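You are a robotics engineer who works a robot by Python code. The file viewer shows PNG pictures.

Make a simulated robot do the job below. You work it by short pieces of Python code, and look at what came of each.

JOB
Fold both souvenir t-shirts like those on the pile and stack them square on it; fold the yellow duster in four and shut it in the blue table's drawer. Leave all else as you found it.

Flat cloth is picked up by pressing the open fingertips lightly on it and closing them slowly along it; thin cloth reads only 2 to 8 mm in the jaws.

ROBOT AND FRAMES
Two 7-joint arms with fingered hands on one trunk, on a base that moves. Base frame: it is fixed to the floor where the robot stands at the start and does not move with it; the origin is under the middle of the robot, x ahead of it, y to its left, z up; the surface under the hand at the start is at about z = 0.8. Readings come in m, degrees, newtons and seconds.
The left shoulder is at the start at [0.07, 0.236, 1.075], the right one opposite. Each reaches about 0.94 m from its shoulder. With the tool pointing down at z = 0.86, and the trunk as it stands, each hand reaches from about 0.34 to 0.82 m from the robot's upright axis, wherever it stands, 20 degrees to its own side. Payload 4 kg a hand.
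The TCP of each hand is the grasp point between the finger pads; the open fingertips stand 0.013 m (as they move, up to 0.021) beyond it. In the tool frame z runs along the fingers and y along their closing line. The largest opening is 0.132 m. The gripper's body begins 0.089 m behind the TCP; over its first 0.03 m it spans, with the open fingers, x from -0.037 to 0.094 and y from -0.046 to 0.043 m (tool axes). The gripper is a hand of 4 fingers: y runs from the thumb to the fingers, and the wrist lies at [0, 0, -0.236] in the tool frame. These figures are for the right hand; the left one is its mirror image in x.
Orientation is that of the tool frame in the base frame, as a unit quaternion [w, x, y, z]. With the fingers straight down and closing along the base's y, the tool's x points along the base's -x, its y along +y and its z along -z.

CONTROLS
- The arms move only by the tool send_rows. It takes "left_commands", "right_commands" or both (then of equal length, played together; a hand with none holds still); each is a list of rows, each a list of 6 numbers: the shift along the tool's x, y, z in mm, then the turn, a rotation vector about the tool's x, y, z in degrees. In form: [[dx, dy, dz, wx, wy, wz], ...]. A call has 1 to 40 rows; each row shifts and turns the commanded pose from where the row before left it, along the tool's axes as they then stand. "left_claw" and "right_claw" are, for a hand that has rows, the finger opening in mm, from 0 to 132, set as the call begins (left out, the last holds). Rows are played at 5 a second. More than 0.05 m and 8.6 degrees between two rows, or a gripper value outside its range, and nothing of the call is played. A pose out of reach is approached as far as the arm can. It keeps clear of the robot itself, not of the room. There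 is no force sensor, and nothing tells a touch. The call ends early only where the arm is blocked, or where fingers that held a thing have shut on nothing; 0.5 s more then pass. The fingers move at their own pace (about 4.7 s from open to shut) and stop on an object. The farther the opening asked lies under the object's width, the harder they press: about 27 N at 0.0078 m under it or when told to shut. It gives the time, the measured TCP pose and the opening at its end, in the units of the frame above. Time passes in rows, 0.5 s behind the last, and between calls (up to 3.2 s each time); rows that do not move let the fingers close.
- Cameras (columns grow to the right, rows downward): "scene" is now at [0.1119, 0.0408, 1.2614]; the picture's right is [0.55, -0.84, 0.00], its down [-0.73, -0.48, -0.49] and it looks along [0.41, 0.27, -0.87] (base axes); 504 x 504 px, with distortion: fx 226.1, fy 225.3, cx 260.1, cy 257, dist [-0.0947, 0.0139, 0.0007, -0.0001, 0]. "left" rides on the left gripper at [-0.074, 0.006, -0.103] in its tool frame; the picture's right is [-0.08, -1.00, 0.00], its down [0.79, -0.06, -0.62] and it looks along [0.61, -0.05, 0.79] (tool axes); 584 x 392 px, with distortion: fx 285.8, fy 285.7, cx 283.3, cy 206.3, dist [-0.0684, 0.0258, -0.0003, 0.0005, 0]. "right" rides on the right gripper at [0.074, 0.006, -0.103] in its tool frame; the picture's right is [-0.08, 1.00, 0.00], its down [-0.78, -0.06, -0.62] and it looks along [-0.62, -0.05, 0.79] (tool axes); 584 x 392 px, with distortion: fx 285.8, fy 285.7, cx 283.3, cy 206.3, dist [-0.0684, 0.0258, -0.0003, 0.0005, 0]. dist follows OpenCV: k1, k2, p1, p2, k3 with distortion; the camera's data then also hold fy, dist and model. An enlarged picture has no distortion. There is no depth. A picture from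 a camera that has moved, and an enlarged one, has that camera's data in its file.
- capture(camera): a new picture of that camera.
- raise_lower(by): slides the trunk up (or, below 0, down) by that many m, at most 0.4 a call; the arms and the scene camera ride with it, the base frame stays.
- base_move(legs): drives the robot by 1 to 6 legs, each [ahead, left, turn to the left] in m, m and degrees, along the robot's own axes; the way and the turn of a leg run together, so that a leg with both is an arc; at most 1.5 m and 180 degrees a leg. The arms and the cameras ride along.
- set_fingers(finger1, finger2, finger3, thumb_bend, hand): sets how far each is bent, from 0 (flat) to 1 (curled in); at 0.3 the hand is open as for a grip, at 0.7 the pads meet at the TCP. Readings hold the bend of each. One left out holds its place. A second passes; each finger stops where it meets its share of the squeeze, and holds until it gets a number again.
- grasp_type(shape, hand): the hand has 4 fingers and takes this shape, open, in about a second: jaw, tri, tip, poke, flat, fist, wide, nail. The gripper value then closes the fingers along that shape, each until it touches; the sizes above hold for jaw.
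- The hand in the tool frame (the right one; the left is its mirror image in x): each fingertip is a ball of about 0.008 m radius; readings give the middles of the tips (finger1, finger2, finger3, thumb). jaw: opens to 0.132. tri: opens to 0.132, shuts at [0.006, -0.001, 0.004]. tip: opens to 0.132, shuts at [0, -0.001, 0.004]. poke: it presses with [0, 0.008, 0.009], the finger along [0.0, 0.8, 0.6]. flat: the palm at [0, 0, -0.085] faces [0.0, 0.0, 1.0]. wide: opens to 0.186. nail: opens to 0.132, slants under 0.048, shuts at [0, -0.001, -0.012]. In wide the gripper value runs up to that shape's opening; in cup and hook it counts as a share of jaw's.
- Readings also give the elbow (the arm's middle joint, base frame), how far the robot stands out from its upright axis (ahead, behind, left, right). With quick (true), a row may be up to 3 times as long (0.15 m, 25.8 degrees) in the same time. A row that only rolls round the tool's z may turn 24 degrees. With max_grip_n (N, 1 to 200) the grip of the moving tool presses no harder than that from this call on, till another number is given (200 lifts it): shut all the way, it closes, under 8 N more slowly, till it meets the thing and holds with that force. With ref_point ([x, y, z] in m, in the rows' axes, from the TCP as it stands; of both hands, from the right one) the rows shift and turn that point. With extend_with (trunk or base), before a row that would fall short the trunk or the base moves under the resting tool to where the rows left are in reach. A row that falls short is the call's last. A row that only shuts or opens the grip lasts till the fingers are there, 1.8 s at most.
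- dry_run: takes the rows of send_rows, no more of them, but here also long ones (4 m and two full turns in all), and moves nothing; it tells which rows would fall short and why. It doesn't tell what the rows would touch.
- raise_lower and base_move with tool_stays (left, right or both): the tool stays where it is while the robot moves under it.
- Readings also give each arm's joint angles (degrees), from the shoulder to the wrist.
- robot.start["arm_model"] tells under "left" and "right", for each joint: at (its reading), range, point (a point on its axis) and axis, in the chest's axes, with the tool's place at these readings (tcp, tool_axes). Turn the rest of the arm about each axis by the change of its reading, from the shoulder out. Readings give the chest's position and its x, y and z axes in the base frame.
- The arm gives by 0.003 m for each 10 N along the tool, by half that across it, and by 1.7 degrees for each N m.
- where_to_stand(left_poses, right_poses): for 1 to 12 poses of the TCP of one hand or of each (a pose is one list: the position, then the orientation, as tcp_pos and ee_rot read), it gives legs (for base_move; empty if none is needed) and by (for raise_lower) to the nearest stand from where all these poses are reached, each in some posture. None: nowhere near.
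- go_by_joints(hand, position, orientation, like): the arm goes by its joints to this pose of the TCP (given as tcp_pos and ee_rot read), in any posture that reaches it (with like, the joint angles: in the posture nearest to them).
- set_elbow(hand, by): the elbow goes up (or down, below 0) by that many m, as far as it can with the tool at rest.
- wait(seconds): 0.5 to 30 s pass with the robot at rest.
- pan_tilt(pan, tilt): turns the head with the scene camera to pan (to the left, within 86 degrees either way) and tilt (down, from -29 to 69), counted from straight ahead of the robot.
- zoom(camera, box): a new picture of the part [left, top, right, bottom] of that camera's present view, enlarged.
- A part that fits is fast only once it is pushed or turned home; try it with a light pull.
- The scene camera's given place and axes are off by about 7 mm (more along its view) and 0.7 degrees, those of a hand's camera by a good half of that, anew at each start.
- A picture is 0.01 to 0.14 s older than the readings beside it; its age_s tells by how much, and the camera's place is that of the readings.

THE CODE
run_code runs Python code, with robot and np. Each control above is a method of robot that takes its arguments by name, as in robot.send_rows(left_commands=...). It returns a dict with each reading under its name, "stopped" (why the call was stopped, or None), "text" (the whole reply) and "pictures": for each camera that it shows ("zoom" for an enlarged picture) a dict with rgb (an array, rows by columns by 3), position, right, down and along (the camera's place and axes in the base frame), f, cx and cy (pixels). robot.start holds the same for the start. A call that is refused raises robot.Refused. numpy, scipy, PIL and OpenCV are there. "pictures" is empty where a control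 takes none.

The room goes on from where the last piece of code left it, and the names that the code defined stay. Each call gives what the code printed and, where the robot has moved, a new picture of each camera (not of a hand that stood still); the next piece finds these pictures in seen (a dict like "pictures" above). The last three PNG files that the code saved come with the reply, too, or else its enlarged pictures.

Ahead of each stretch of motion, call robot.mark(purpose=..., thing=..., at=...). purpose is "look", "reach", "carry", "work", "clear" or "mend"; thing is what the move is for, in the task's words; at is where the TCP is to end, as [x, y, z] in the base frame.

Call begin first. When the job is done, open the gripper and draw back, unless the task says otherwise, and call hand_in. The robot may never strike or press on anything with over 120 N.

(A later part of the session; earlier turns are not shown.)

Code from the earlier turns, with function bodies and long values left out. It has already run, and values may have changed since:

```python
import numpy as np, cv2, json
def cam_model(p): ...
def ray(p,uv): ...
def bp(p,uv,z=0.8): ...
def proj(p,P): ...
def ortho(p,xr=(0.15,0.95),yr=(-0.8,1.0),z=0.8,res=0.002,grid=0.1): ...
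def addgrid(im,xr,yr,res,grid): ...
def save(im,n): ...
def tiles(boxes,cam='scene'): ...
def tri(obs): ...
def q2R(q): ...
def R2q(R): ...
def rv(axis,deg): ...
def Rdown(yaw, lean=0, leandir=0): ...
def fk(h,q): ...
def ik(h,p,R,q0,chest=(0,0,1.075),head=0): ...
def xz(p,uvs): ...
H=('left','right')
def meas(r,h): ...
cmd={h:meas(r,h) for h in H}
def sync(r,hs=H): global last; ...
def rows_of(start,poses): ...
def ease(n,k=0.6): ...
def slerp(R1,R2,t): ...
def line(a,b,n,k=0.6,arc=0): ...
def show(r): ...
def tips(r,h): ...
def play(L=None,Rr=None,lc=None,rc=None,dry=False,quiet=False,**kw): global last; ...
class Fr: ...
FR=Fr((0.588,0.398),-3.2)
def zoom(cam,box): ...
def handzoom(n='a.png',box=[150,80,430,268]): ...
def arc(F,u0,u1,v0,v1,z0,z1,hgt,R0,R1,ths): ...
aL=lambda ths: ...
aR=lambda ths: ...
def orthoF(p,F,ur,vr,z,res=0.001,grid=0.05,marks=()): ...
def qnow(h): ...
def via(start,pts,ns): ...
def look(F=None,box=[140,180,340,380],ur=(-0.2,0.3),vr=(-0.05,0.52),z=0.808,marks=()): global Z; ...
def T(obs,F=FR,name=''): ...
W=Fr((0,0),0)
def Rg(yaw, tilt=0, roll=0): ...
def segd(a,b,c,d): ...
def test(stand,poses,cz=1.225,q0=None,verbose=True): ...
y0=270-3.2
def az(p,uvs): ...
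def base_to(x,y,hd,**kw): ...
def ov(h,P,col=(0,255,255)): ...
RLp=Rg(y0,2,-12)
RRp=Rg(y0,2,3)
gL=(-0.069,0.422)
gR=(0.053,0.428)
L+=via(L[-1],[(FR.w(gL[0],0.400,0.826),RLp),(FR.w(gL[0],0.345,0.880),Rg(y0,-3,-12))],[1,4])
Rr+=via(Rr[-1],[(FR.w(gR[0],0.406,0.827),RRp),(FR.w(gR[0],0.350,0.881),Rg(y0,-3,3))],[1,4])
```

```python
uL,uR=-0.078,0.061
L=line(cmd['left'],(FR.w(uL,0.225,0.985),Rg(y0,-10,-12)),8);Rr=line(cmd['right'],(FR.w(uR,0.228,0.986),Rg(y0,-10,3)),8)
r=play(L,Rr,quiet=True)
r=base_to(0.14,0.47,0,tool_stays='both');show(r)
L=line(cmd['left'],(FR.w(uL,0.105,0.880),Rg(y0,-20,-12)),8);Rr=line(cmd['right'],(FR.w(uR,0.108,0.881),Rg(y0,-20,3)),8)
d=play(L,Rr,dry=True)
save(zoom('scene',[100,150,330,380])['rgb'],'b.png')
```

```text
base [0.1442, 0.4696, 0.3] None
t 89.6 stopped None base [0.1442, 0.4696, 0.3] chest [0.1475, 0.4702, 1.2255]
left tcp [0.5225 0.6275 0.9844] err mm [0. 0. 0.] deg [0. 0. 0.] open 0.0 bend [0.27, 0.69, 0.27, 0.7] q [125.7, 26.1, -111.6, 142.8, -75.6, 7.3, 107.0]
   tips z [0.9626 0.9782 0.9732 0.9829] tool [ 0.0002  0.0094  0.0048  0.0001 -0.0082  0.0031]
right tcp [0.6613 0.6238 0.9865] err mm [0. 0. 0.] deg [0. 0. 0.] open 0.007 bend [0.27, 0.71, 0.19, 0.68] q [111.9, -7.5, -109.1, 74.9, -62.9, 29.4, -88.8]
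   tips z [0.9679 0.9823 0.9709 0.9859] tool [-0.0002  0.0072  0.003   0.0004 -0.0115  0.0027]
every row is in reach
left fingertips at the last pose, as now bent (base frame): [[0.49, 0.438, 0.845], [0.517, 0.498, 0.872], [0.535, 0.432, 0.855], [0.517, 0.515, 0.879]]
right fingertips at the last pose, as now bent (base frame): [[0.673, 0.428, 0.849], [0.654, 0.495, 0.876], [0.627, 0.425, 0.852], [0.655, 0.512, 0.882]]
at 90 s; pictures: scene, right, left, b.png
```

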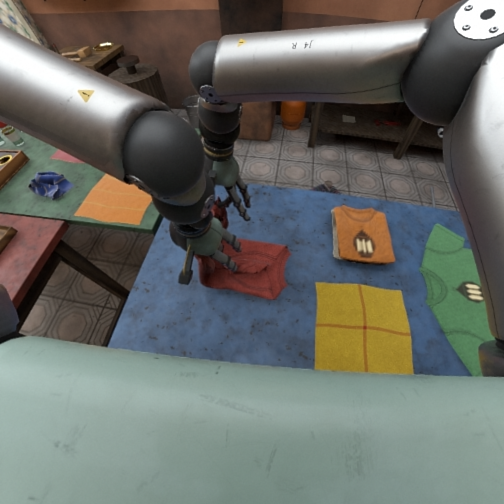

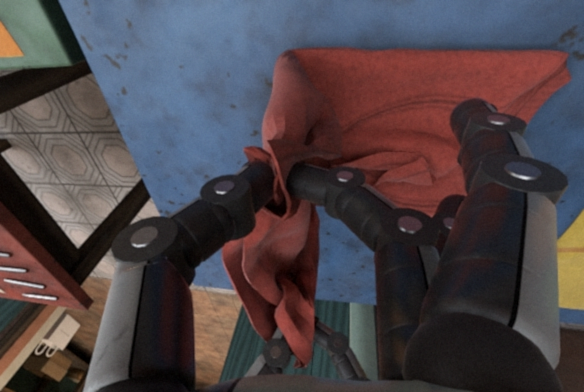

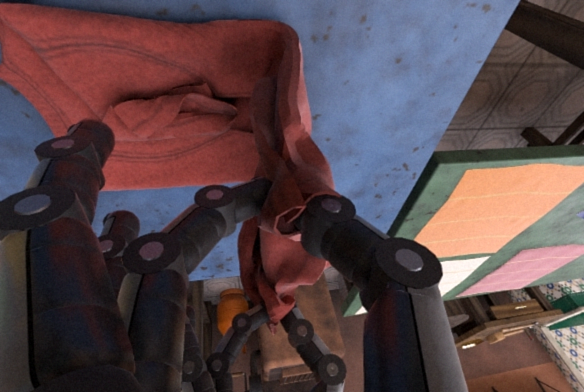

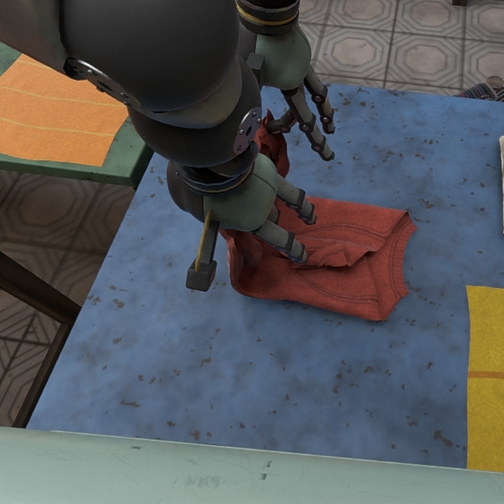

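```python
L=line(cmd['left'],(FR.w(uL,0.100,0.868),Rg(y0,-18,-10)),8,arc=0.006);Rr=line(cmd['right'],(FR.w(uR,0.103,0.869),Rg(y0,-18,3)),8,arc=0.006)
r=play(L,Rr)
look(FR,box=[150,190,330,370],ur=(-0.16,0.16),vr=(-0.05,0.35),z=0.812)
save(np.hstack([orthoF(seen[h],FR,(-0.14,0.12),(-0.02,0.30),0.812,0.0005,0.02) for h in H]),'c.png')
```

```text
t 95.3 stopped None base [0.1442, 0.4696, 0.3] chest [0.1477, 0.4683, 1.2255]
left tcp [0.5154 0.5013 0.8676] err mm [-0.3 -0.9 -0.4] deg [ 0.2  0.1 -0.1] open 0.0 bend [0.27, 0.7, 0.27, 0.7] q [113.1, -11.1, -120.5, 118.5, -70.1, 5.2, 118.1]
   tips z [0.8362 0.8602 0.8449 0.8673] tool [ 0.      0.0093  0.0048  0.0001 -0.0082  0.0031]
right tcp [0.6541 0.4962 0.8686] err mm [-0.6 -1.2 -0.4] deg [ 0.1 -0.1 -0.2] open 0.007 bend [0.27, 0.71, 0.19, 0.68] q [100.2, 17.8, -114.8, 97.2, -49.6, 11.6, -95.3]
   tips z [0.8397 0.8635 0.8419 0.8696] tool [-0.0002  0.0072  0.003   0.0004 -0.0115  0.0027]
at 96 s; pictures: scene, right, left, b.png, a.png, c.png
```

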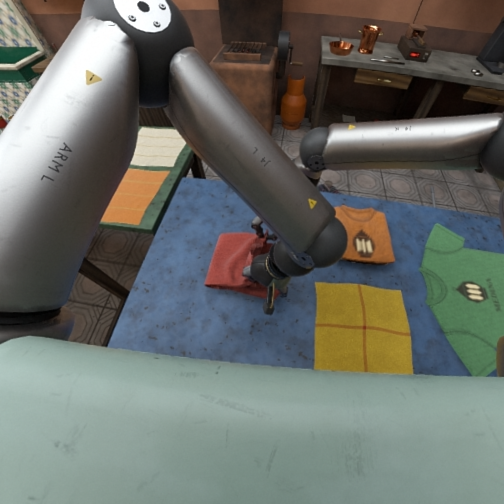

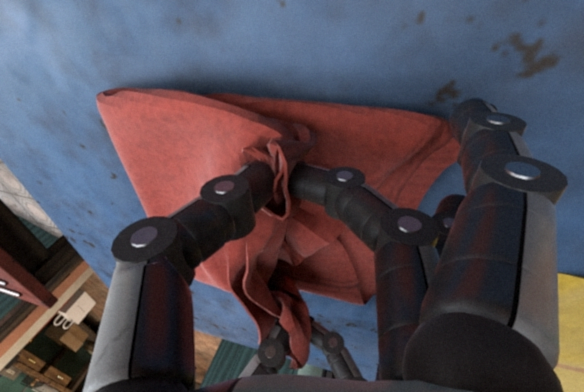

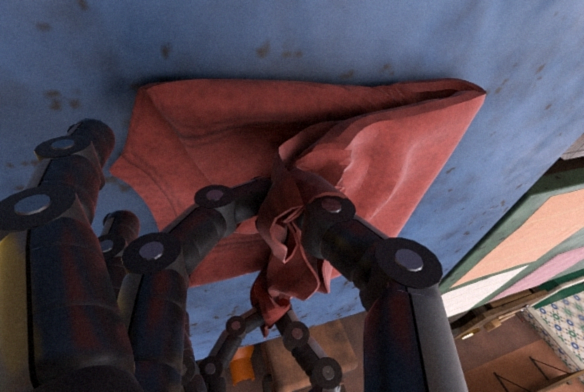

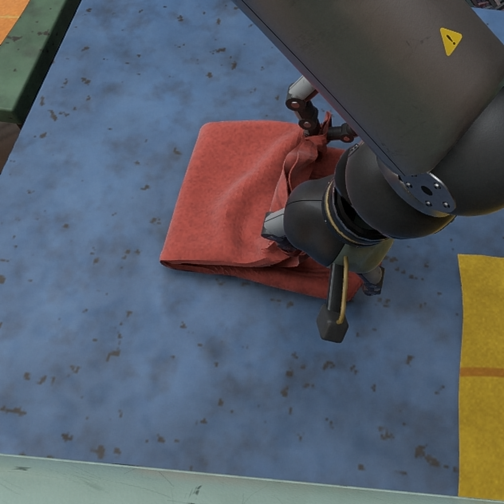

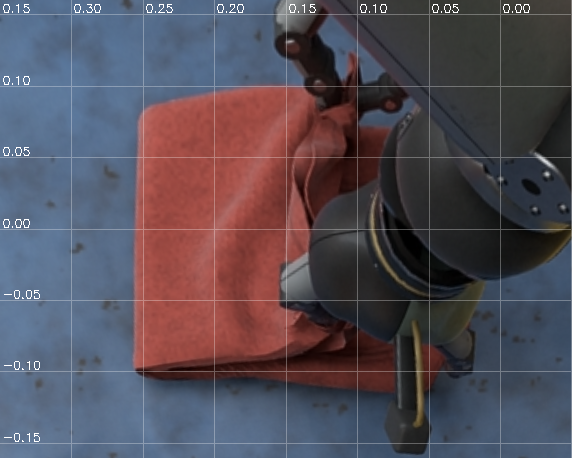

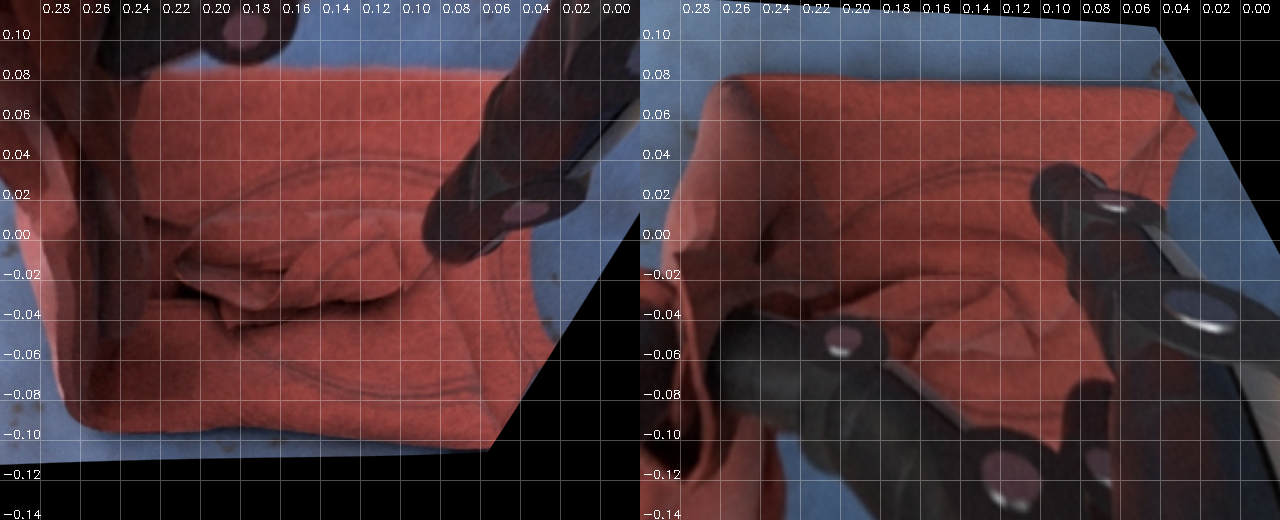

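```python
RLp=Rg(y0,-15,-10);RRp=Rg(y0,-15,3)
L=line(cmd['left'],(FR.w(uL,0.056,0.846),RLp),4);Rr=line(cmd['right'],(FR.w(uR,0.059,0.846),RRp),4)
r=play(L,Rr,quiet=True)
robot.mark(purpose='clear',thing='let go of the hem of the red t-shirt',at=list(FR.w(uR,0.10,0.92)))
L=via(cmd['left'],[(FR.w(uL,0.042,0.846),RLp),(FR.w(uL,0.045,0.885),Rg(y0,-3,-10)),(FR.w(uL,0.15,0.915),Rg(y0,5,-12))],[6,3,4])
Rr=via(cmd['right'],[(FR.w(uR,0.045,0.846),RRp),(FR.w(uR,0.048,0.885),Rg(y0,-3,3)),(FR.w(uR,0.15,0.915),Rg(y0,5,3))],[6,3,4])
d=play(L,Rr,dry=True)
r=play(L,Rr,40,40)
look(FR,box=[150,190,330,370],ur=(-0.16,0.16),vr=(-0.05,0.35),z=0.815)
```

```text
every row is in reach
left fingertips at the last pose, as now bent (base frame): [[0.493, 0.475, 0.913], [0.519, 0.54, 0.911], [0.537, 0.473, 0.923], [0.52, 0.558, 0.91]]
right fingertips at the last pose, as now bent (base frame): [[0.675, 0.463, 0.917], [0.657, 0.535, 0.912], [0.629, 0.461, 0.921], [0.658, 0.553, 0.911]]
t 103.6 stopped None base [0.1442, 0.4695, 0.3] chest [0.1481, 0.4691, 1.2248]
left tcp [0.5183 0.5508 0.9148] err mm [-0.2 -1.3 -0.2] deg [ 0.1  0.3 -0.1] open 0.0403 bend [0.01, 0.58, 0.01, 0.58] q [118.8, 22.3, -120.7, 139.9, -57.2, -9.2, 108.3]
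   tips z [0.9302 0.9122 0.9401 0.908 ] tool [-0.0002  0.0274  0.0051 -0.0005 -0.0308  0.0041]
right tcp [0.6583 0.5428 0.915 ] err mm [ 1.  -1.6  0. ] deg [ 0.2 -0.   0.1] open 0.0412 bend [0.01, 0.58, 0.05, 0.58] q [107.9, -10.0, -116.8, 74.2, -71.0, 27.5, -93.5]
   tips z [0.9341 0.9122 0.9315 0.9084] tool [-0.0001  0.0298  0.0053 -0.0006 -0.0295  0.0042]
at 104 s; pictures: scene, right, left, b.png, a.png
```

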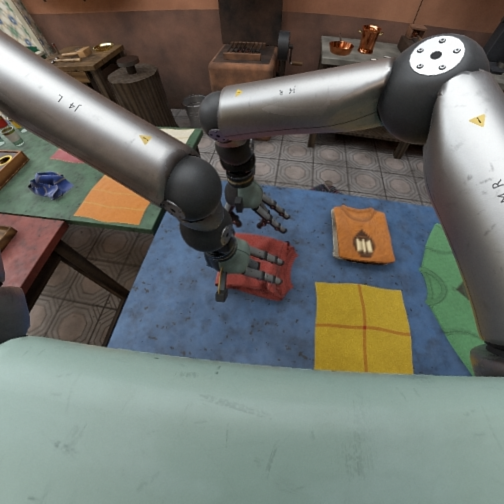

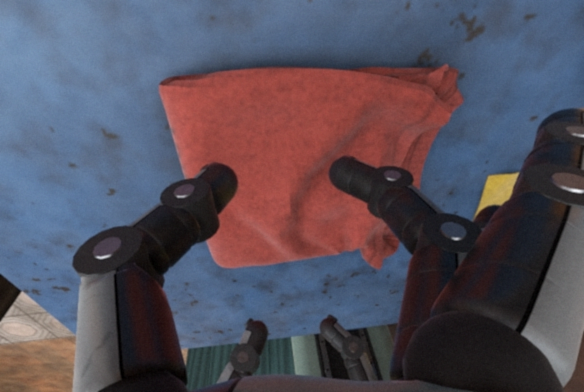

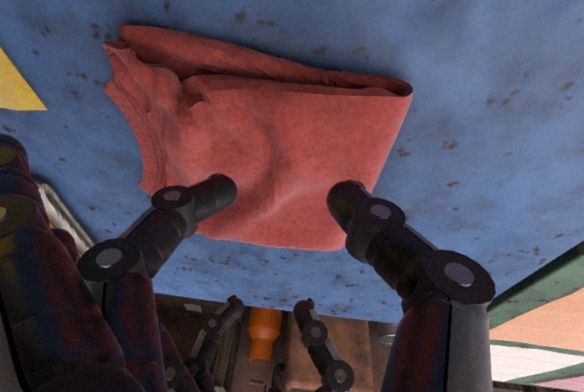

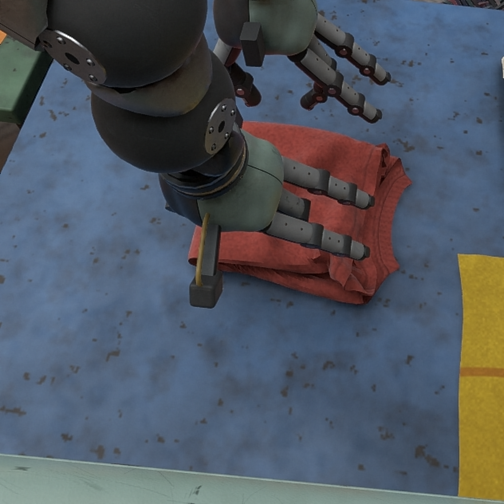

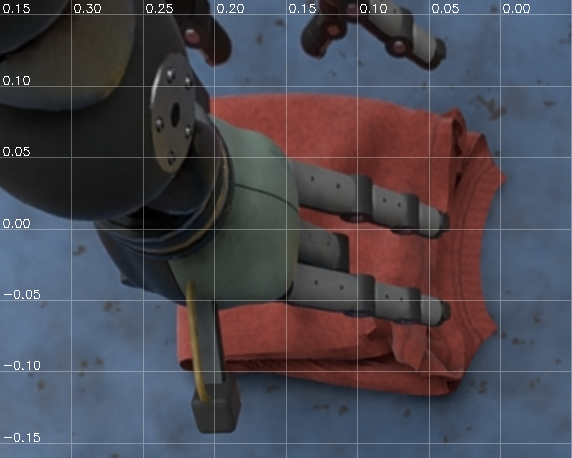

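```python
PF=dict(seen)
a=T([(PF['left'],(412,91)),(PF['right'],(222,267))],name='near fold corner')
b=T([(PF['left'],(338,250)),(PF['right'],(160,84))],name='far fold corner')
T([(PF['left'],(120,26)),(PF['right'],(377,269)),(Z,(365,303))],name='near shoulder')
T([(PF['left'],(104,90)),(Z,(399,270))],name='near collar')
T([(PF['left'],(139,187)),(Z,(411,184)),(PF['right'],(463,103))],name='far collar')
save(np.hstack([orthoF(PF[h],FR,(-0.14,0.12),(-0.04,0.28),0.812,0.0005,0.02) for h in H]),'a.png')
save(np.hstack([zoom('left',[250,40,450,174])['rgb'],zoom('right',[130,40,330,174])['rgb']]),'b.png')
```

```text
near fold corner uv [-0.093   0.2171] z 0.8297 res [0.0017 0.0017]
far fold corner uv [0.0913 0.2141] z 0.83 res [0.0003 0.0003]
near shoulder uv [-0.1181  0.0443] z 0.8341 res [0.0063 0.0073 0.0101]
near collar uv [-0.0646  0.003 ] z 0.8103 res [0.0064 0.0064]
far collar uv [ 0.0459 -0.0043] z 0.8069 res [0.0058 0.007  0.002 ]
at 104 s; pictures: a.png, b.png
```

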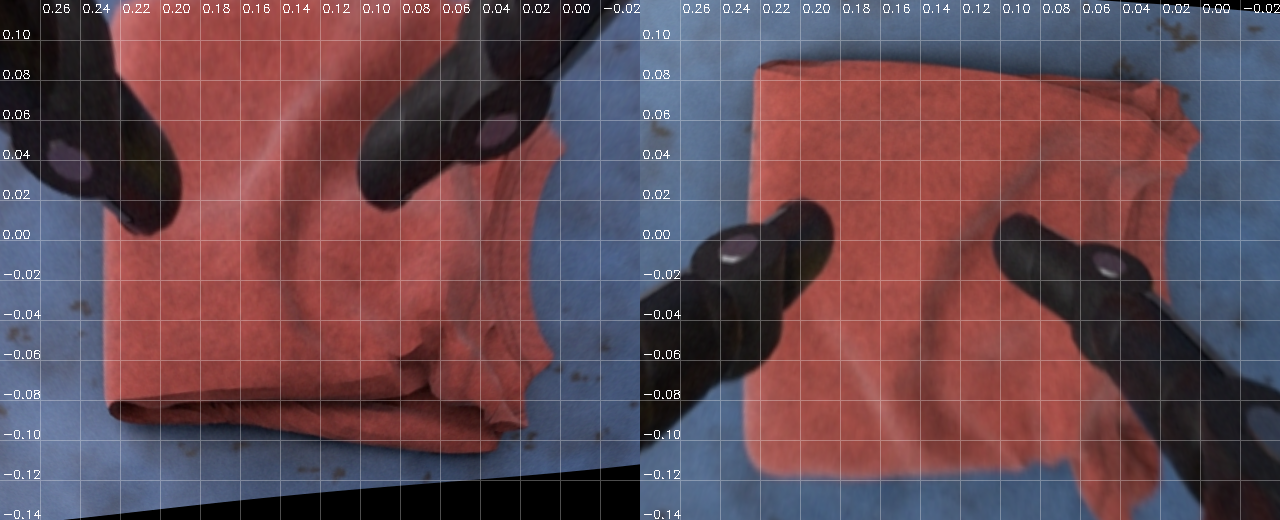

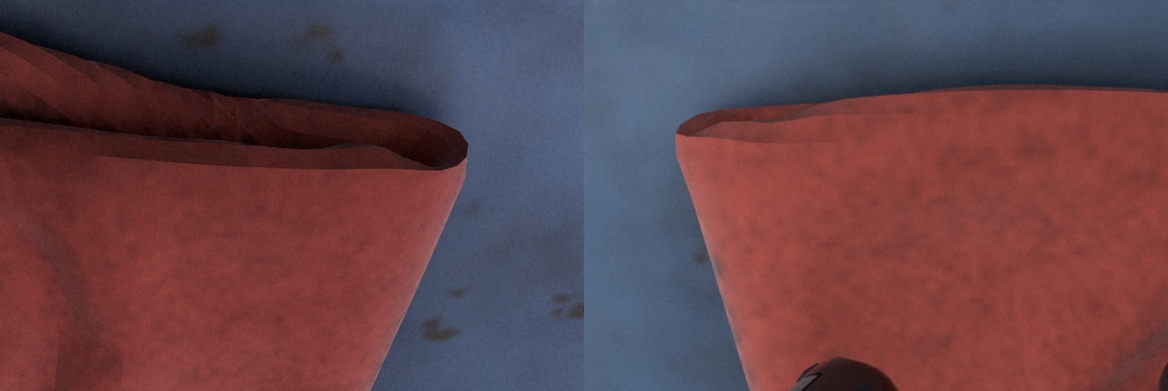

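```python
def tilt_pose(F,u,vthumb,zthumb,w,tilt,R,sgn=1):
    # pose whose thumb tip (at opening w) stands at (u,vthumb,zthumb)
    th=np.array([0,-(w/2+0.0095),0.0035])
    return (F.w(u,vthumb,zthumb)-R@th,R)
uL,uR=-0.070,0.067
robot.mark(purpose='reach',thing='the fold of the red t-shirt',at=list(FR.w(uR,0.215,0.825)))
r=base_to(0.145,0.49,20,tool_stays='both')
RLp=Rg(y0,22,-11);RRp=Rg(y0,22,4)
pL=tilt_pose(FR,uL,0.240,0.8105,0.040,22,RLp);pR=tilt_pose(FR,uR,0.238,0.8125,0.040,22,RRp)
up=lambda p,dz,dv=0,F=FR:(p[0]+np.r_[dv*F.v,dz],p[1])
L=via(cmd['left'],[up(pL,0.03,0.004),pL],[6,4]);Rr=via(cmd['right'],[up(pR,0.03,0.004),pR],[6,4])
d=play(L,Rr,dry=True)
if 'every row is in reach' in d['text']:
    r=play(L,Rr);handzoom();print(FR.uv(tips(r,'left')[[1,3]]),FR.uv(tips(r,'right')[[1,3]]))
```

```text
base [0.1432, 0.4904, 20.1] None
every row is in reach
left fingertips at the last pose, as now bent (base frame): [[0.499, 0.524, 0.87], [0.529, 0.588, 0.831], [0.544, 0.526, 0.878], [0.531, 0.642, 0.81]]
right fingertips at the last pose, as now bent (base frame): [[0.686, 0.513, 0.875], [0.665, 0.577, 0.833], [0.64, 0.52, 0.873], [0.668, 0.632, 0.812]]
t 109.4 stopped None base [0.1432, 0.4904, 20.1] chest [0.1472, 0.4924, 1.2253]
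left tcp [0.5282 0.6174 0.8266] err mm [-1.2  1.9  1.9] deg [-0.2 -0.1  0. ] open 0.04 bend [0.01, 0.58, 0.01, 0.58] q [99.8, 24.5, -125.3, 120.3, -33.7, -8.8, 66.2]
   tips z [0.8715 0.8323 0.88   0.813 ] tool [-0.0002  0.0274  0.0051  0.0002 -0.0286  0.0031]
right tcp [0.6661 0.6082 0.8284] err mm [-0.9  2.3  1.6] deg [ 0.1 -0.2  0. ] open 0.0409 bend [0.01, 0.58, 0.05, 0.58] q [99.1, -10.1, -134.0, 63.9, -75.1, 33.2, -88.2]
   tips z [0.8765 0.8346 0.873  0.8149] tool [-0.0001  0.0298  0.0053 -0.0002 -0.0285  0.0031]
[[-0.0712  0.1884]
 [-0.0711  0.2411]] [[0.0658 0.1846]
 [0.0659 0.2395]]
at 109 s; pictures: scene, right, left, a.png
```

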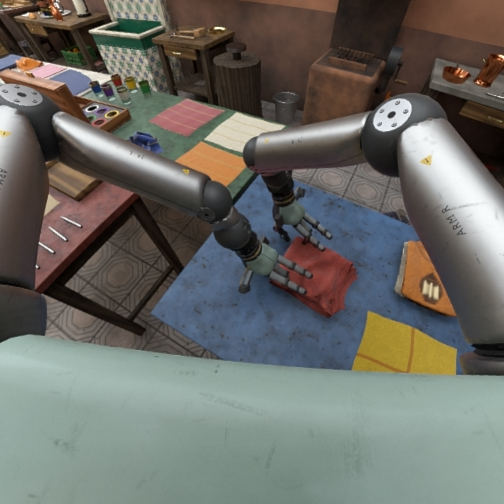

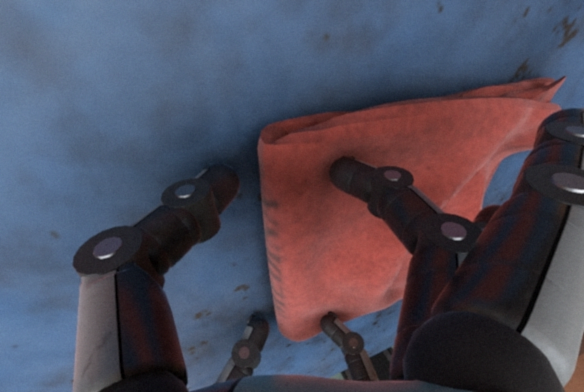

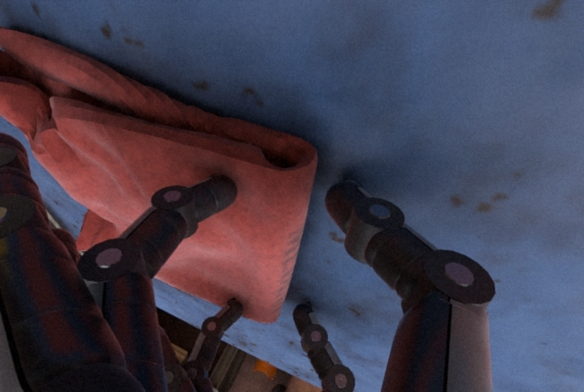

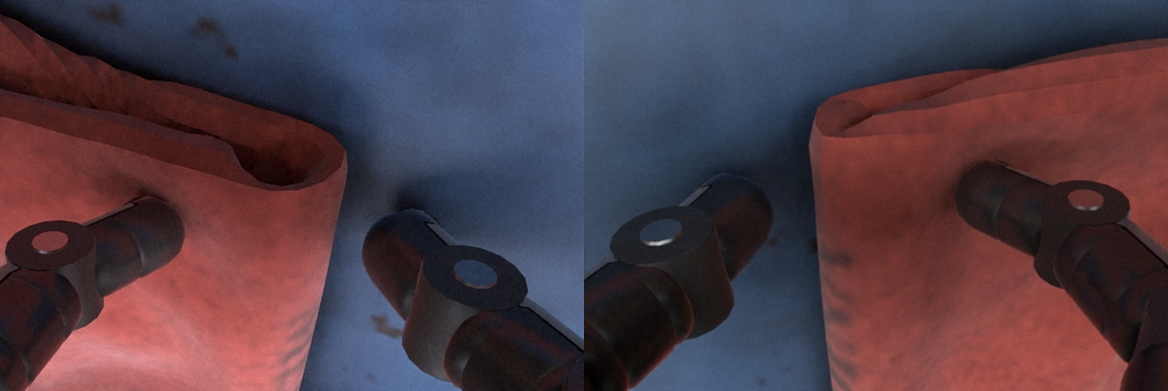

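```python
robot.mark(purpose='carry',thing='the folded red t-shirt to the pile',at=[0.62,0.12,0.86])
L=[];Rr=[]
for i in range(1,10):
    s=min(1,i/7);w=0.040-0.037*s
    L.append(tilt_pose(FR,uL,0.240-0.029*s,0.8112,w,22,RLp));Rr.append(tilt_pose(FR,uR,0.238-0.029*s,0.8132,w,22,RRp))
print(FR.uv(L[-1][0]),L[-1][0])
L+=via(L[-1],[(FR.w(uL,0.198,0.828),RLp),(FR.w(uL,0.150,0.885),Rg(y0,12,-11))],[1,5])
Rr+=via(Rr[-1],[(FR.w(uR,0.196,0.830),RRp),(FR.w(uR,0.148,0.887),Rg(y0,12,4))],[1,5])
r=play(L,Rr,0,0)
handzoom()
```

```text
[[-0.0707  0.2021]] [0.5287 0.6037 0.8185]
t 112.9 stopped None base [0.1432, 0.4903, 20.1] chest [0.148, 0.4905, 1.223]
left tcp [0.5256 0.5518 0.8849] err mm [-0.9  0.1 -0.1] deg [-0.  -0.1 -0.2] open 0.0036 bend [0.27, 0.68, 0.21, 0.69] q [108.9, 7.2, -115.5, 121.6, -48.8, -6.3, 88.9]
   tips z [0.8922 0.8818 0.9052 0.8783] tool [-0.0002  0.0111  0.0056 -0.0003 -0.0114  0.0043]
right tcp [0.6632 0.542  0.8877] err mm [ 0.  -0.   0.7] deg [0.2 0.1 0.2] open 0.0022 bend [0.25, 0.69, 0.27, 0.69] q [109.7, 13.6, -124.8, 93.7, -70.7, 23.2, -81.6]
   tips z [0.8993 0.884  0.9012 0.8826] tool [ 0.      0.011   0.0061 -0.0001 -0.0095  0.0032]
at 113 s; pictures: scene, right, left, a.png
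```

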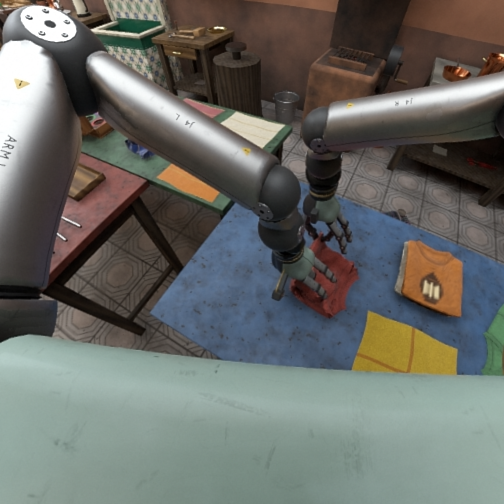

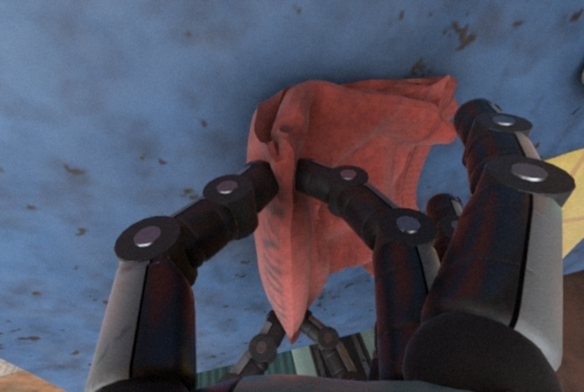

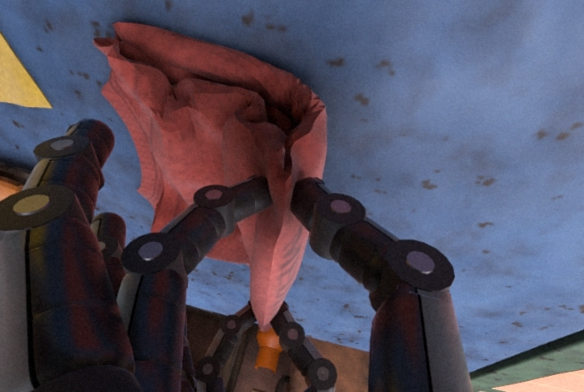

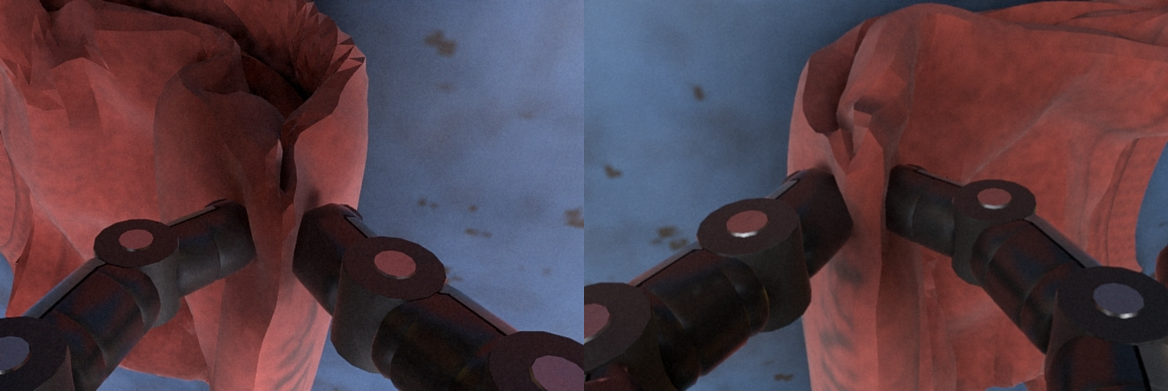

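```python
def pair(c,ang,half,tilt,rl=-8,rr=8):
    # c: middle between the hands; ang: heading of the thumbs; left hand to the left of that heading
    n=np.array([-np.sin(np.radians(ang)),np.cos(np.radians(ang)),0]);c=np.array(c,float)
    return (c+half*n,Rg(ang+180,tilt,rl)),(c-half*n,Rg(ang+180,tilt,rr))
def pairs(keys,ns,k=0.3):
    L=[];Rr=[]
    for a,b,n in zip(keys[:-1],keys[1:],ns):
        for t in ease(n,k):
            v=np.array(a,float)*(1-t)+np.array(b,float)*t
            l,r_=pair(v[:3],*v[3:]);L.append(l);Rr.append(r_)
    return L,Rr
hf=0.0685
c0=(cmd['left'][0]+cmd['right'][0])/2
k0=[*c0,86.8,hf,12,-11,4]
k1=[*FR.w(-0.004,0.060,1.00),86.8,hf,3,-11,4]
k2=[*FR.w(-0.004,0.075,1.085),80,hf,0,-10,5]
k3=[0.63,0.665,1.11,20,hf,-5,-8,8]
L,Rr=pairs([k0,k1,k2,k3],[7,5,14],0.2)
d=play(L,Rr,dry=True)
if 'every row is in reach' in d['text']:
    r=play(L,Rr)
```

```text
every row is in reach
left fingertips at the last pose, as now bent (base frame): [[0.527, 0.724, 1.096], [0.596, 0.725, 1.103], [0.535, 0.679, 1.105], [0.617, 0.733, 1.107]]
right fingertips at the last pose, as now bent (base frame): [[0.587, 0.553, 1.097], [0.644, 0.599, 1.104], [0.572, 0.596, 1.103], [0.662, 0.605, 1.108]]
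t 118.9 stopped None base [0.1432, 0.4904, 20.1] chest [0.1476, 0.4911, 1.2236]
left tcp [0.6059 0.7303 1.1102] err mm [-0.7  0.9  0.2] deg [ 0.1 -0.2 -0.1] open 0.0042 bend [0.27, 0.69, 0.26, 0.68] q [136.5, 23.5, -117.8, 105.5, -61.1, 34.7, -6.3]
   tips z [1.0955 1.1053 1.1022 1.1078] tool [-0.0002  0.0097  0.0041 -0.0002 -0.0111  0.0034]
right tcp [0.6528 0.6015 1.111 ] err mm [-0.6  0.9  1. ] deg [ 0.  -0.1  0.3] open 0.0017 bend [0.26, 0.69, 0.27, 0.69] q [130.8, 25.5, -109.6, 104.2, -70.0, 31.6, -9.7]
   tips z [1.0969 1.1043 1.1033 1.1087] tool [ 0.0001  0.0093  0.0059 -0.0001 -0.0095  0.0032]
at 119 s; pictures: scene, right, left
```

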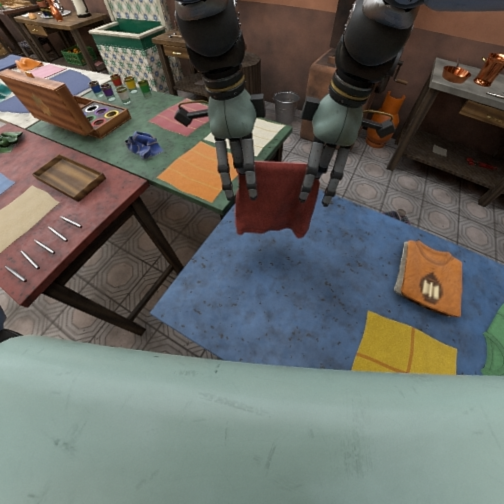

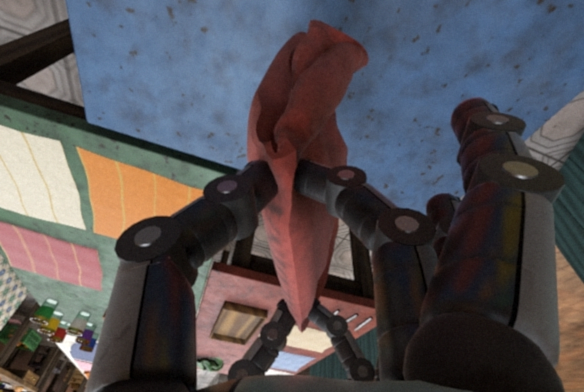

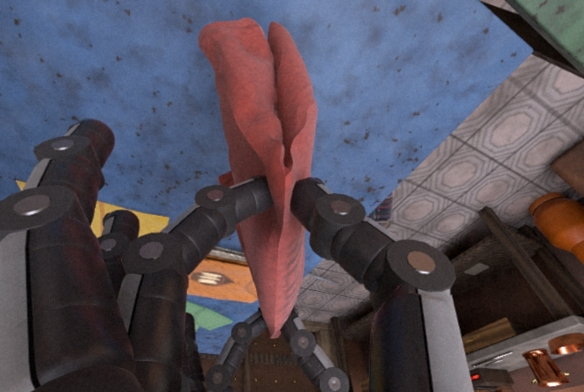

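```python
r=base_to(0.12,0.19,0);show(r)
Z=zoom('scene',[170,110,400,340]);save(Z['rgb'],'b.png')
```

```text
base [0.1198, 0.1894, -0.1] None
t 122.9 stopped None base [0.1198, 0.1894, -0.1] chest [0.1246, 0.1878, 1.2237]
left tcp [0.6364 0.2554 1.1102] err mm [0. 0. 0.] deg [0. 0. 0.] open 0.0042 bend [0.27, 0.69, 0.26, 0.68] q [136.5, 23.5, -117.7, 105.6, -61.1, 34.6, -6.1]
   tips z [1.0956 1.1053 1.1023 1.1078] tool [-0.0002  0.0097  0.0041 -0.0002 -0.0111  0.0034]
right tcp [0.6367 0.1185 1.1105] err mm [0. 0. 0.] deg [0. 0. 0.] open 0.0017 bend [0.26, 0.69, 0.27, 0.69] q [130.7, 25.6, -109.6, 104.2, -70.1, 31.5, -9.2]
   tips z [1.0966 1.1039 1.1029 1.1082] tool [ 0.0001  0.0093  0.0059 -0.0001 -0.0095  0.0032]
at 123 s; pictures: scene, right, left, b.png
```

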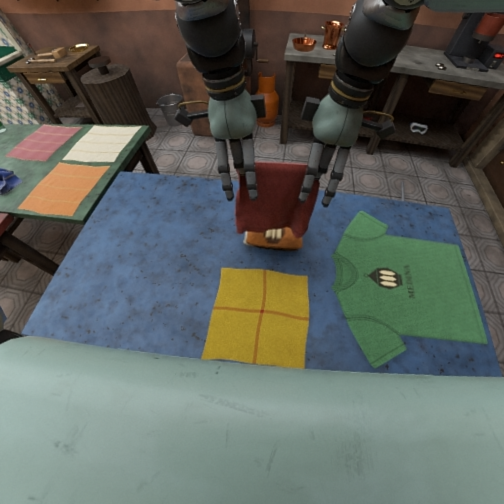

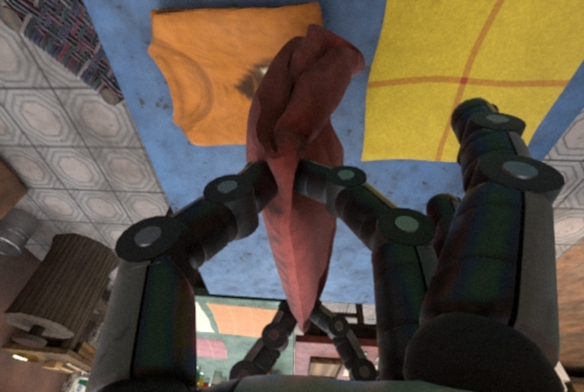

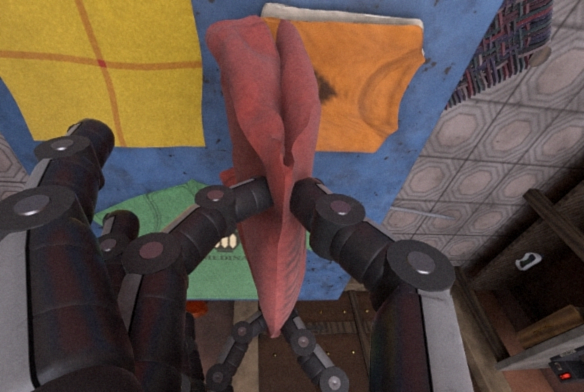

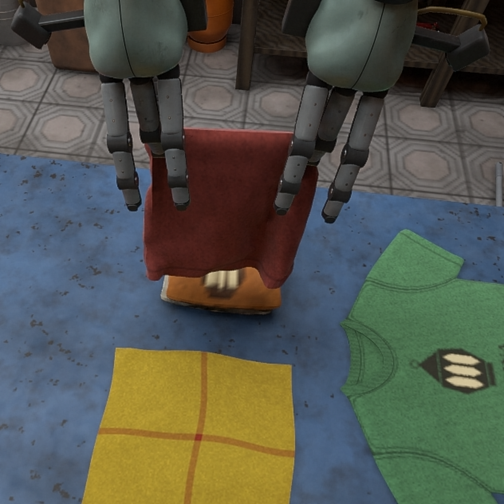

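```python
PG=dict(seen)
T([(PG['left'],(425,58)),(PG['right'],(169,90))],W,'x')
T([(PG['left'],(425,58)),(PG['right'],(173,123))],W,'left collar point')
T([(PG['left'],(397,128)),(PG['right'],(147,50))],W,'right collar point')
T([(PG['left'],(376,151)),(PG['right'],(151,15))],W,'right shoulder')
T([(PG['left'],(421,28)),(PG['right'],(190,144))],W,'left shoulder')
T([(PG['right'],(319,3)),(Z,(281,303))],W,'right fold corner')
T([(PG['left'],(208,28)),(Z,(152,279))],W,'hem left')
T([(PG['right'],(364,60)),(Z,(280,287))],W,'hem right')
save(np.hstack([ortho(PG[h],(0.55,0.9),(0.03,0.35),z=0.835,res=0.0007,grid=0.05) for h in H]),'a.png')
save(np.hstack([zoom('left',[170,0,400,154])['rgb'],zoom('right',[190,0,420,154])['rgb']]),'b.png')
```

```text
x uv [0.8711 0.2167] z 0.7653 res [0.0109 0.0109]
left collar point uv [0.8386 0.2367] z 0.8337 res [0.0036 0.0036]
right collar point uv [0.8388 0.1338] z 0.831 res [0.0044 0.0044]
right shoulder uv [0.8146 0.0954] z 0.8376 res [0.0047 0.0047]
left shoulder uv [0.8182 0.2705] z 0.8393 res [0.0015 0.0015]
right fold corner uv [0.6191 0.0987] z 0.8396 res [0.0022 0.0022]
hem left uv [0.5858 0.2786] z 0.9274 res [0.0017 0.0017]
hem right uv [0.5796 0.1204] z 0.9401 res [0.0026 0.0026]
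at 126 s; pictures: a.png, b.png
```

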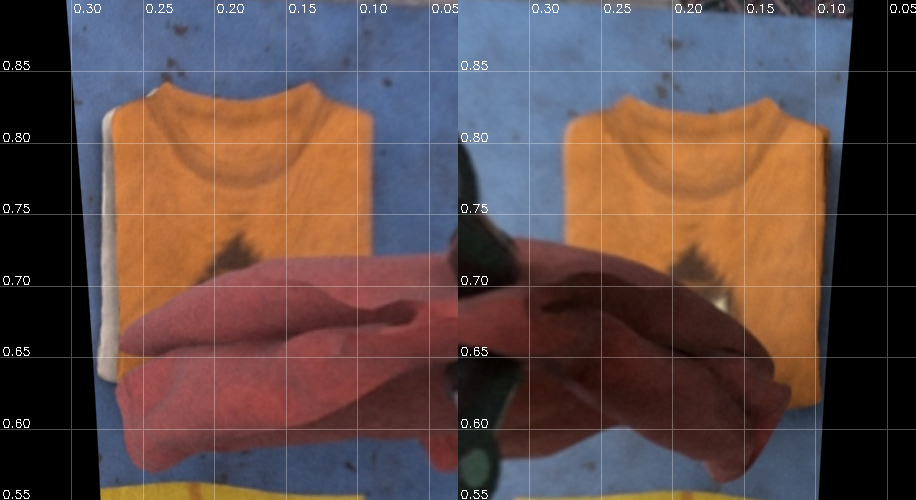

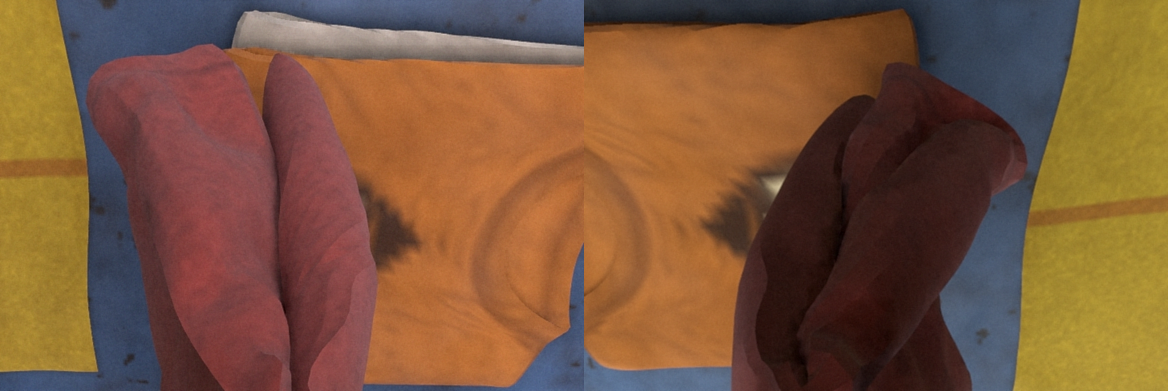

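```python
yc=0.186
k0=[0.6365,0.187,1.11,0,hf,-5,-8,8]
k1=[0.80,yc,1.105,0,hf,-14,-8,8]
k2=[0.862,yc,1.080,0,hf,-20,-8,8]
k3=[0.858,yc,1.045,0,hf,-20,-8,8]
k4=[0.795,yc,1.025,0,hf,-20,-8,8]
k5=[0.665,yc,0.895,0,hf,-26,-8,8]
L,Rr=pairs([k0,k1,k2,k3,k4,k5],[7,4,4,5,11],0.15)
d=play(L,Rr,dry=True)
if 'every row is in reach' in d['text']:
    r=play(L,Rr)
    Z=zoom('scene',[200,150,350,300]);save(Z['rgb'],'b.png')
```

```text
every row is in reach
left fingertips at the last pose, as now bent (base frame): [[0.599, 0.276, 0.854], [0.658, 0.254, 0.886], [0.595, 0.231, 0.86], [0.676, 0.254, 0.897]]
right fingertips at the last pose, as now bent (base frame): [[0.598, 0.096, 0.854], [0.659, 0.119, 0.886], [0.595, 0.141, 0.86], [0.675, 0.118, 0.897]]
t 133.6 stopped None base [0.1198, 0.1895, 0.0] chest [0.1249, 0.1889, 1.2236]
left tcp [0.6651 0.2541 0.8947] err mm [ 0.1 -0.4 -0.3] deg [-0.2 -0.   0.3] open 0.0039 bend [0.27, 0.69, 0.26, 0.68] q [112.4, 22.4, -126.1, 117.6, -48.6, -19.6, -2.0]
   tips z [0.8539 0.8868 0.8598 0.8965] tool [-0.0002  0.0097  0.0041 -0.0002 -0.0111  0.0034]
right tcp [0.665  0.1175 0.8951] err mm [0.  0.  0.1] deg [ 0.1 -0.1  0.2] open 0.0017 bend [0.26, 0.7, 0.27, 0.69] q [110.6, 25.0, -124.0, 118.1, -50.4, -20.6, -4.3]
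   tips z [0.8544 0.8866 0.8618 0.8964] tool [ 0.0002  0.0089  0.0051 -0.0001 -0.0095  0.0032]
at 134 s; pictures: scene, right, left, b.png
```

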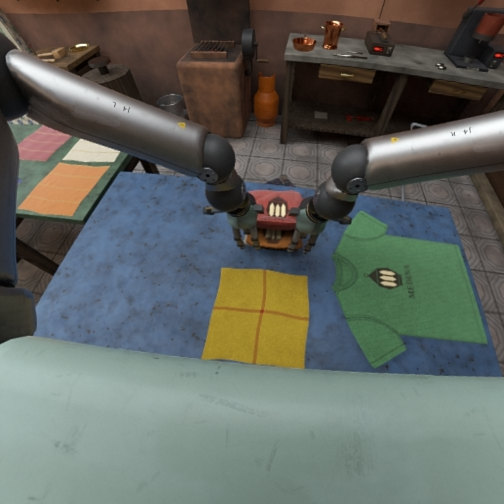

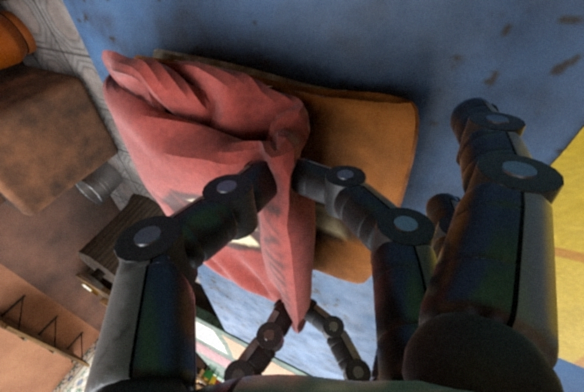

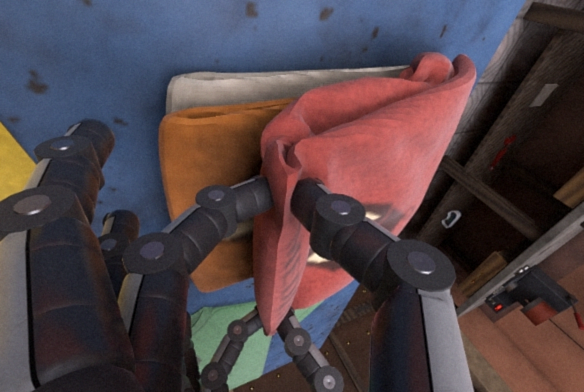

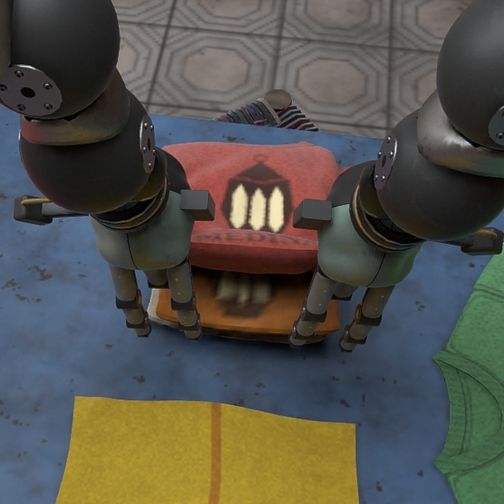

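```python
def bpy(p,uv,y):
    c,v=ray(p,uv);return c+v*((y-c[1])/v[:,1])[:,None]
PH=dict(seen)
for z in (0.84,0.86): print(z,bp(PH['left'],[(465,58),(440,55),(430,170),(172,113)],z),bp(PH['right'],[(105,55),(107,90),(416,100)],z))
T([(PH['left'],(375,213)),(Z,(240,185))],W,'pane top')
T([(PH['right'],(310,130)),(Z,(318,272))],W,'lower right')
save(np.hstack([zoom('left',[300,20,520,168])['rgb'],zoom('right',[80,20,300,168])['rgb']]),'a.png')
save(zoom('scene',[240,170,310,240])['rgb'],'b.png')
```

```text
0.84 [[0.832  0.2857 0.84  ]
 [0.8038 0.289  0.84  ]
 [0.8657 0.1744 0.84  ]
 [0.6304 0.2724 0.84  ]] [[0.83   0.0861 0.84  ]
 [0.8489 0.1138 0.84  ]
 [0.6224 0.0919 0.84  ]]
0.86 [[0.8003 0.2942 0.86  ]
 [0.7763 0.297  0.86  ]
 [0.829  0.1995 0.86  ]
 [0.6287 0.2829 0.86  ]] [[0.799  0.0775 0.86  ]
 [0.8151 0.1012 0.86  ]
 [0.6221 0.0825 0.86  ]]
pane top uv [0.7448 0.202 ] z 0.8841 res [0.0017 0.0017]
lower right uv [0.6769 0.1198] z 0.8398 res [0.002 0.002]
at 135 s; pictures: a.png, b.png
```

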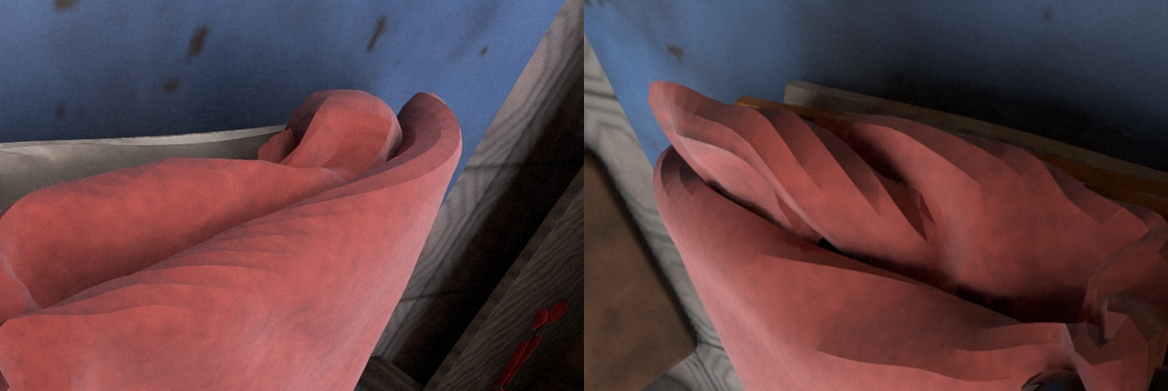

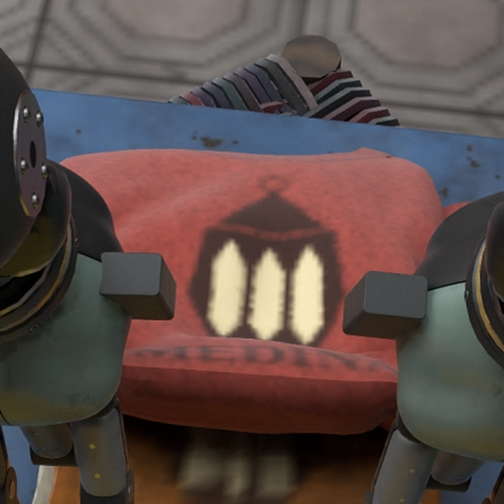

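```python
k6=[0.622,yc,0.868,0,hf,-27,-8,8]
L,Rr=pairs([k5,k6],[6],0.6)
r=play(L,Rr)
Z=zoom('scene',[225,170,325,270]);save(Z['rgb'],'b.png')
```

```text
t 136.5 stopped None base [0.1198, 0.1895, 0.0] chest [0.1247, 0.189, 1.2237]
left tcp [0.6218 0.2543 0.8681] err mm [-0.2 -0.2  0.1] deg [-0.1  0.1 -0.1] open 0.0039 bend [0.27, 0.69, 0.26, 0.68] q [109.3, 21.5, -127.4, 124.1, -49.4, -28.3, 2.7]
   tips z [0.8263 0.8601 0.8322 0.8701] tool [-0.0002  0.0097  0.0041 -0.0002 -0.0111  0.0034]
right tcp [0.6223 0.1174 0.8681] err mm [ 0.3 -0.1  0.1] deg [0.2 0.  0.1] open 0.0017 bend [0.26, 0.7, 0.27, 0.69] q [107.4, 24.2, -125.3, 124.5, -51.3, -29.3, 0.9]
   tips z [0.8264 0.8595 0.8338 0.8696] tool [ 0.0002  0.0089  0.0051 -0.0001 -0.0095  0.0032]
at 137 s; pictures: scene, right, left, b.png
```

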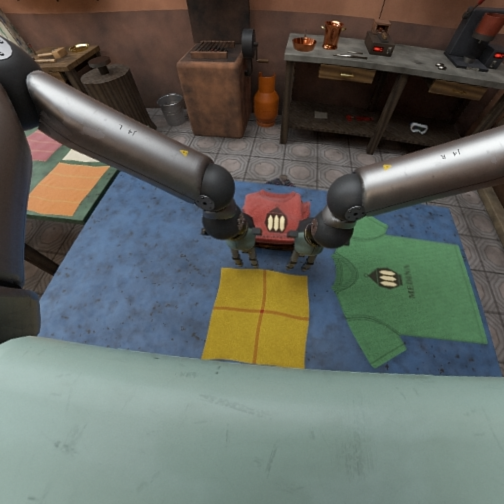

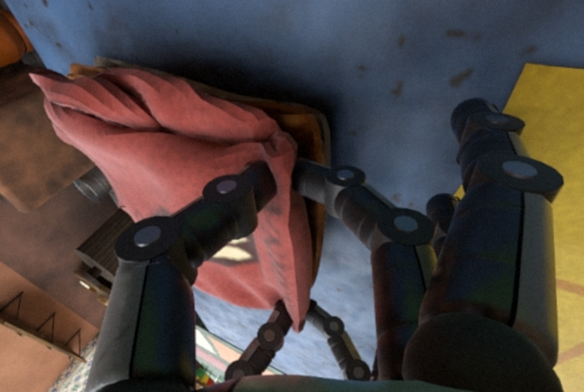

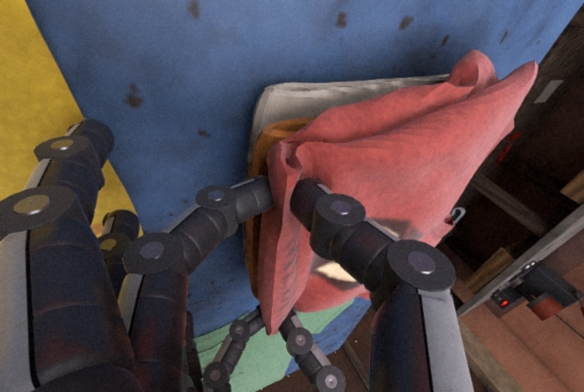

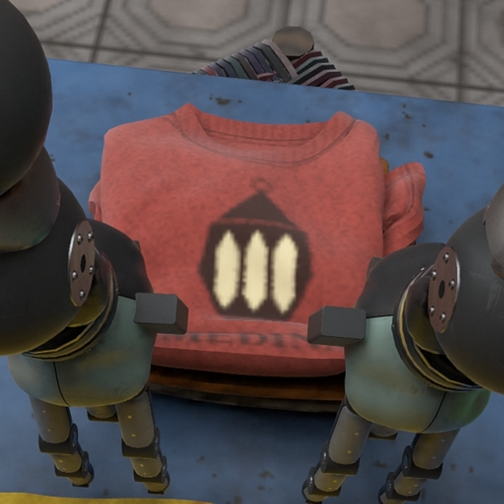

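```python
PI=dict(seen)
T([(PI['left'],(537,62)),(Z,(105,132))],W,'left shoulder')
T([(PI['right'],(29,73)),(Z,(421,163))],W,'right hem corner')
T([(PI['right'],(47,110)),(Z,(376,128))],W,'right shoulder')
T([(PI['left'],(478,52)),(Z,(90,205))],W,'left hem corner')
save(np.hstack([ortho(Z,(0.55,0.9),(0.03,0.35),z=z,res=0.0007,grid=0.05) for z in (0.84,0.86)]),'a.png')
```

```text
left shoulder uv [0.7995 0.2943] z 0.8547 res [0.0012 0.0012]
right hem corner uv [0.7784 0.0791] z 0.868 res [0.0029 0.0029]
right shoulder uv [0.8129 0.1094] z 0.8606 res [0.0005 0.0005]
left hem corner uv [0.7433 0.2995] z 0.8466 res [0.0036 0.0036]
at 137 s; pictures: a.png
```

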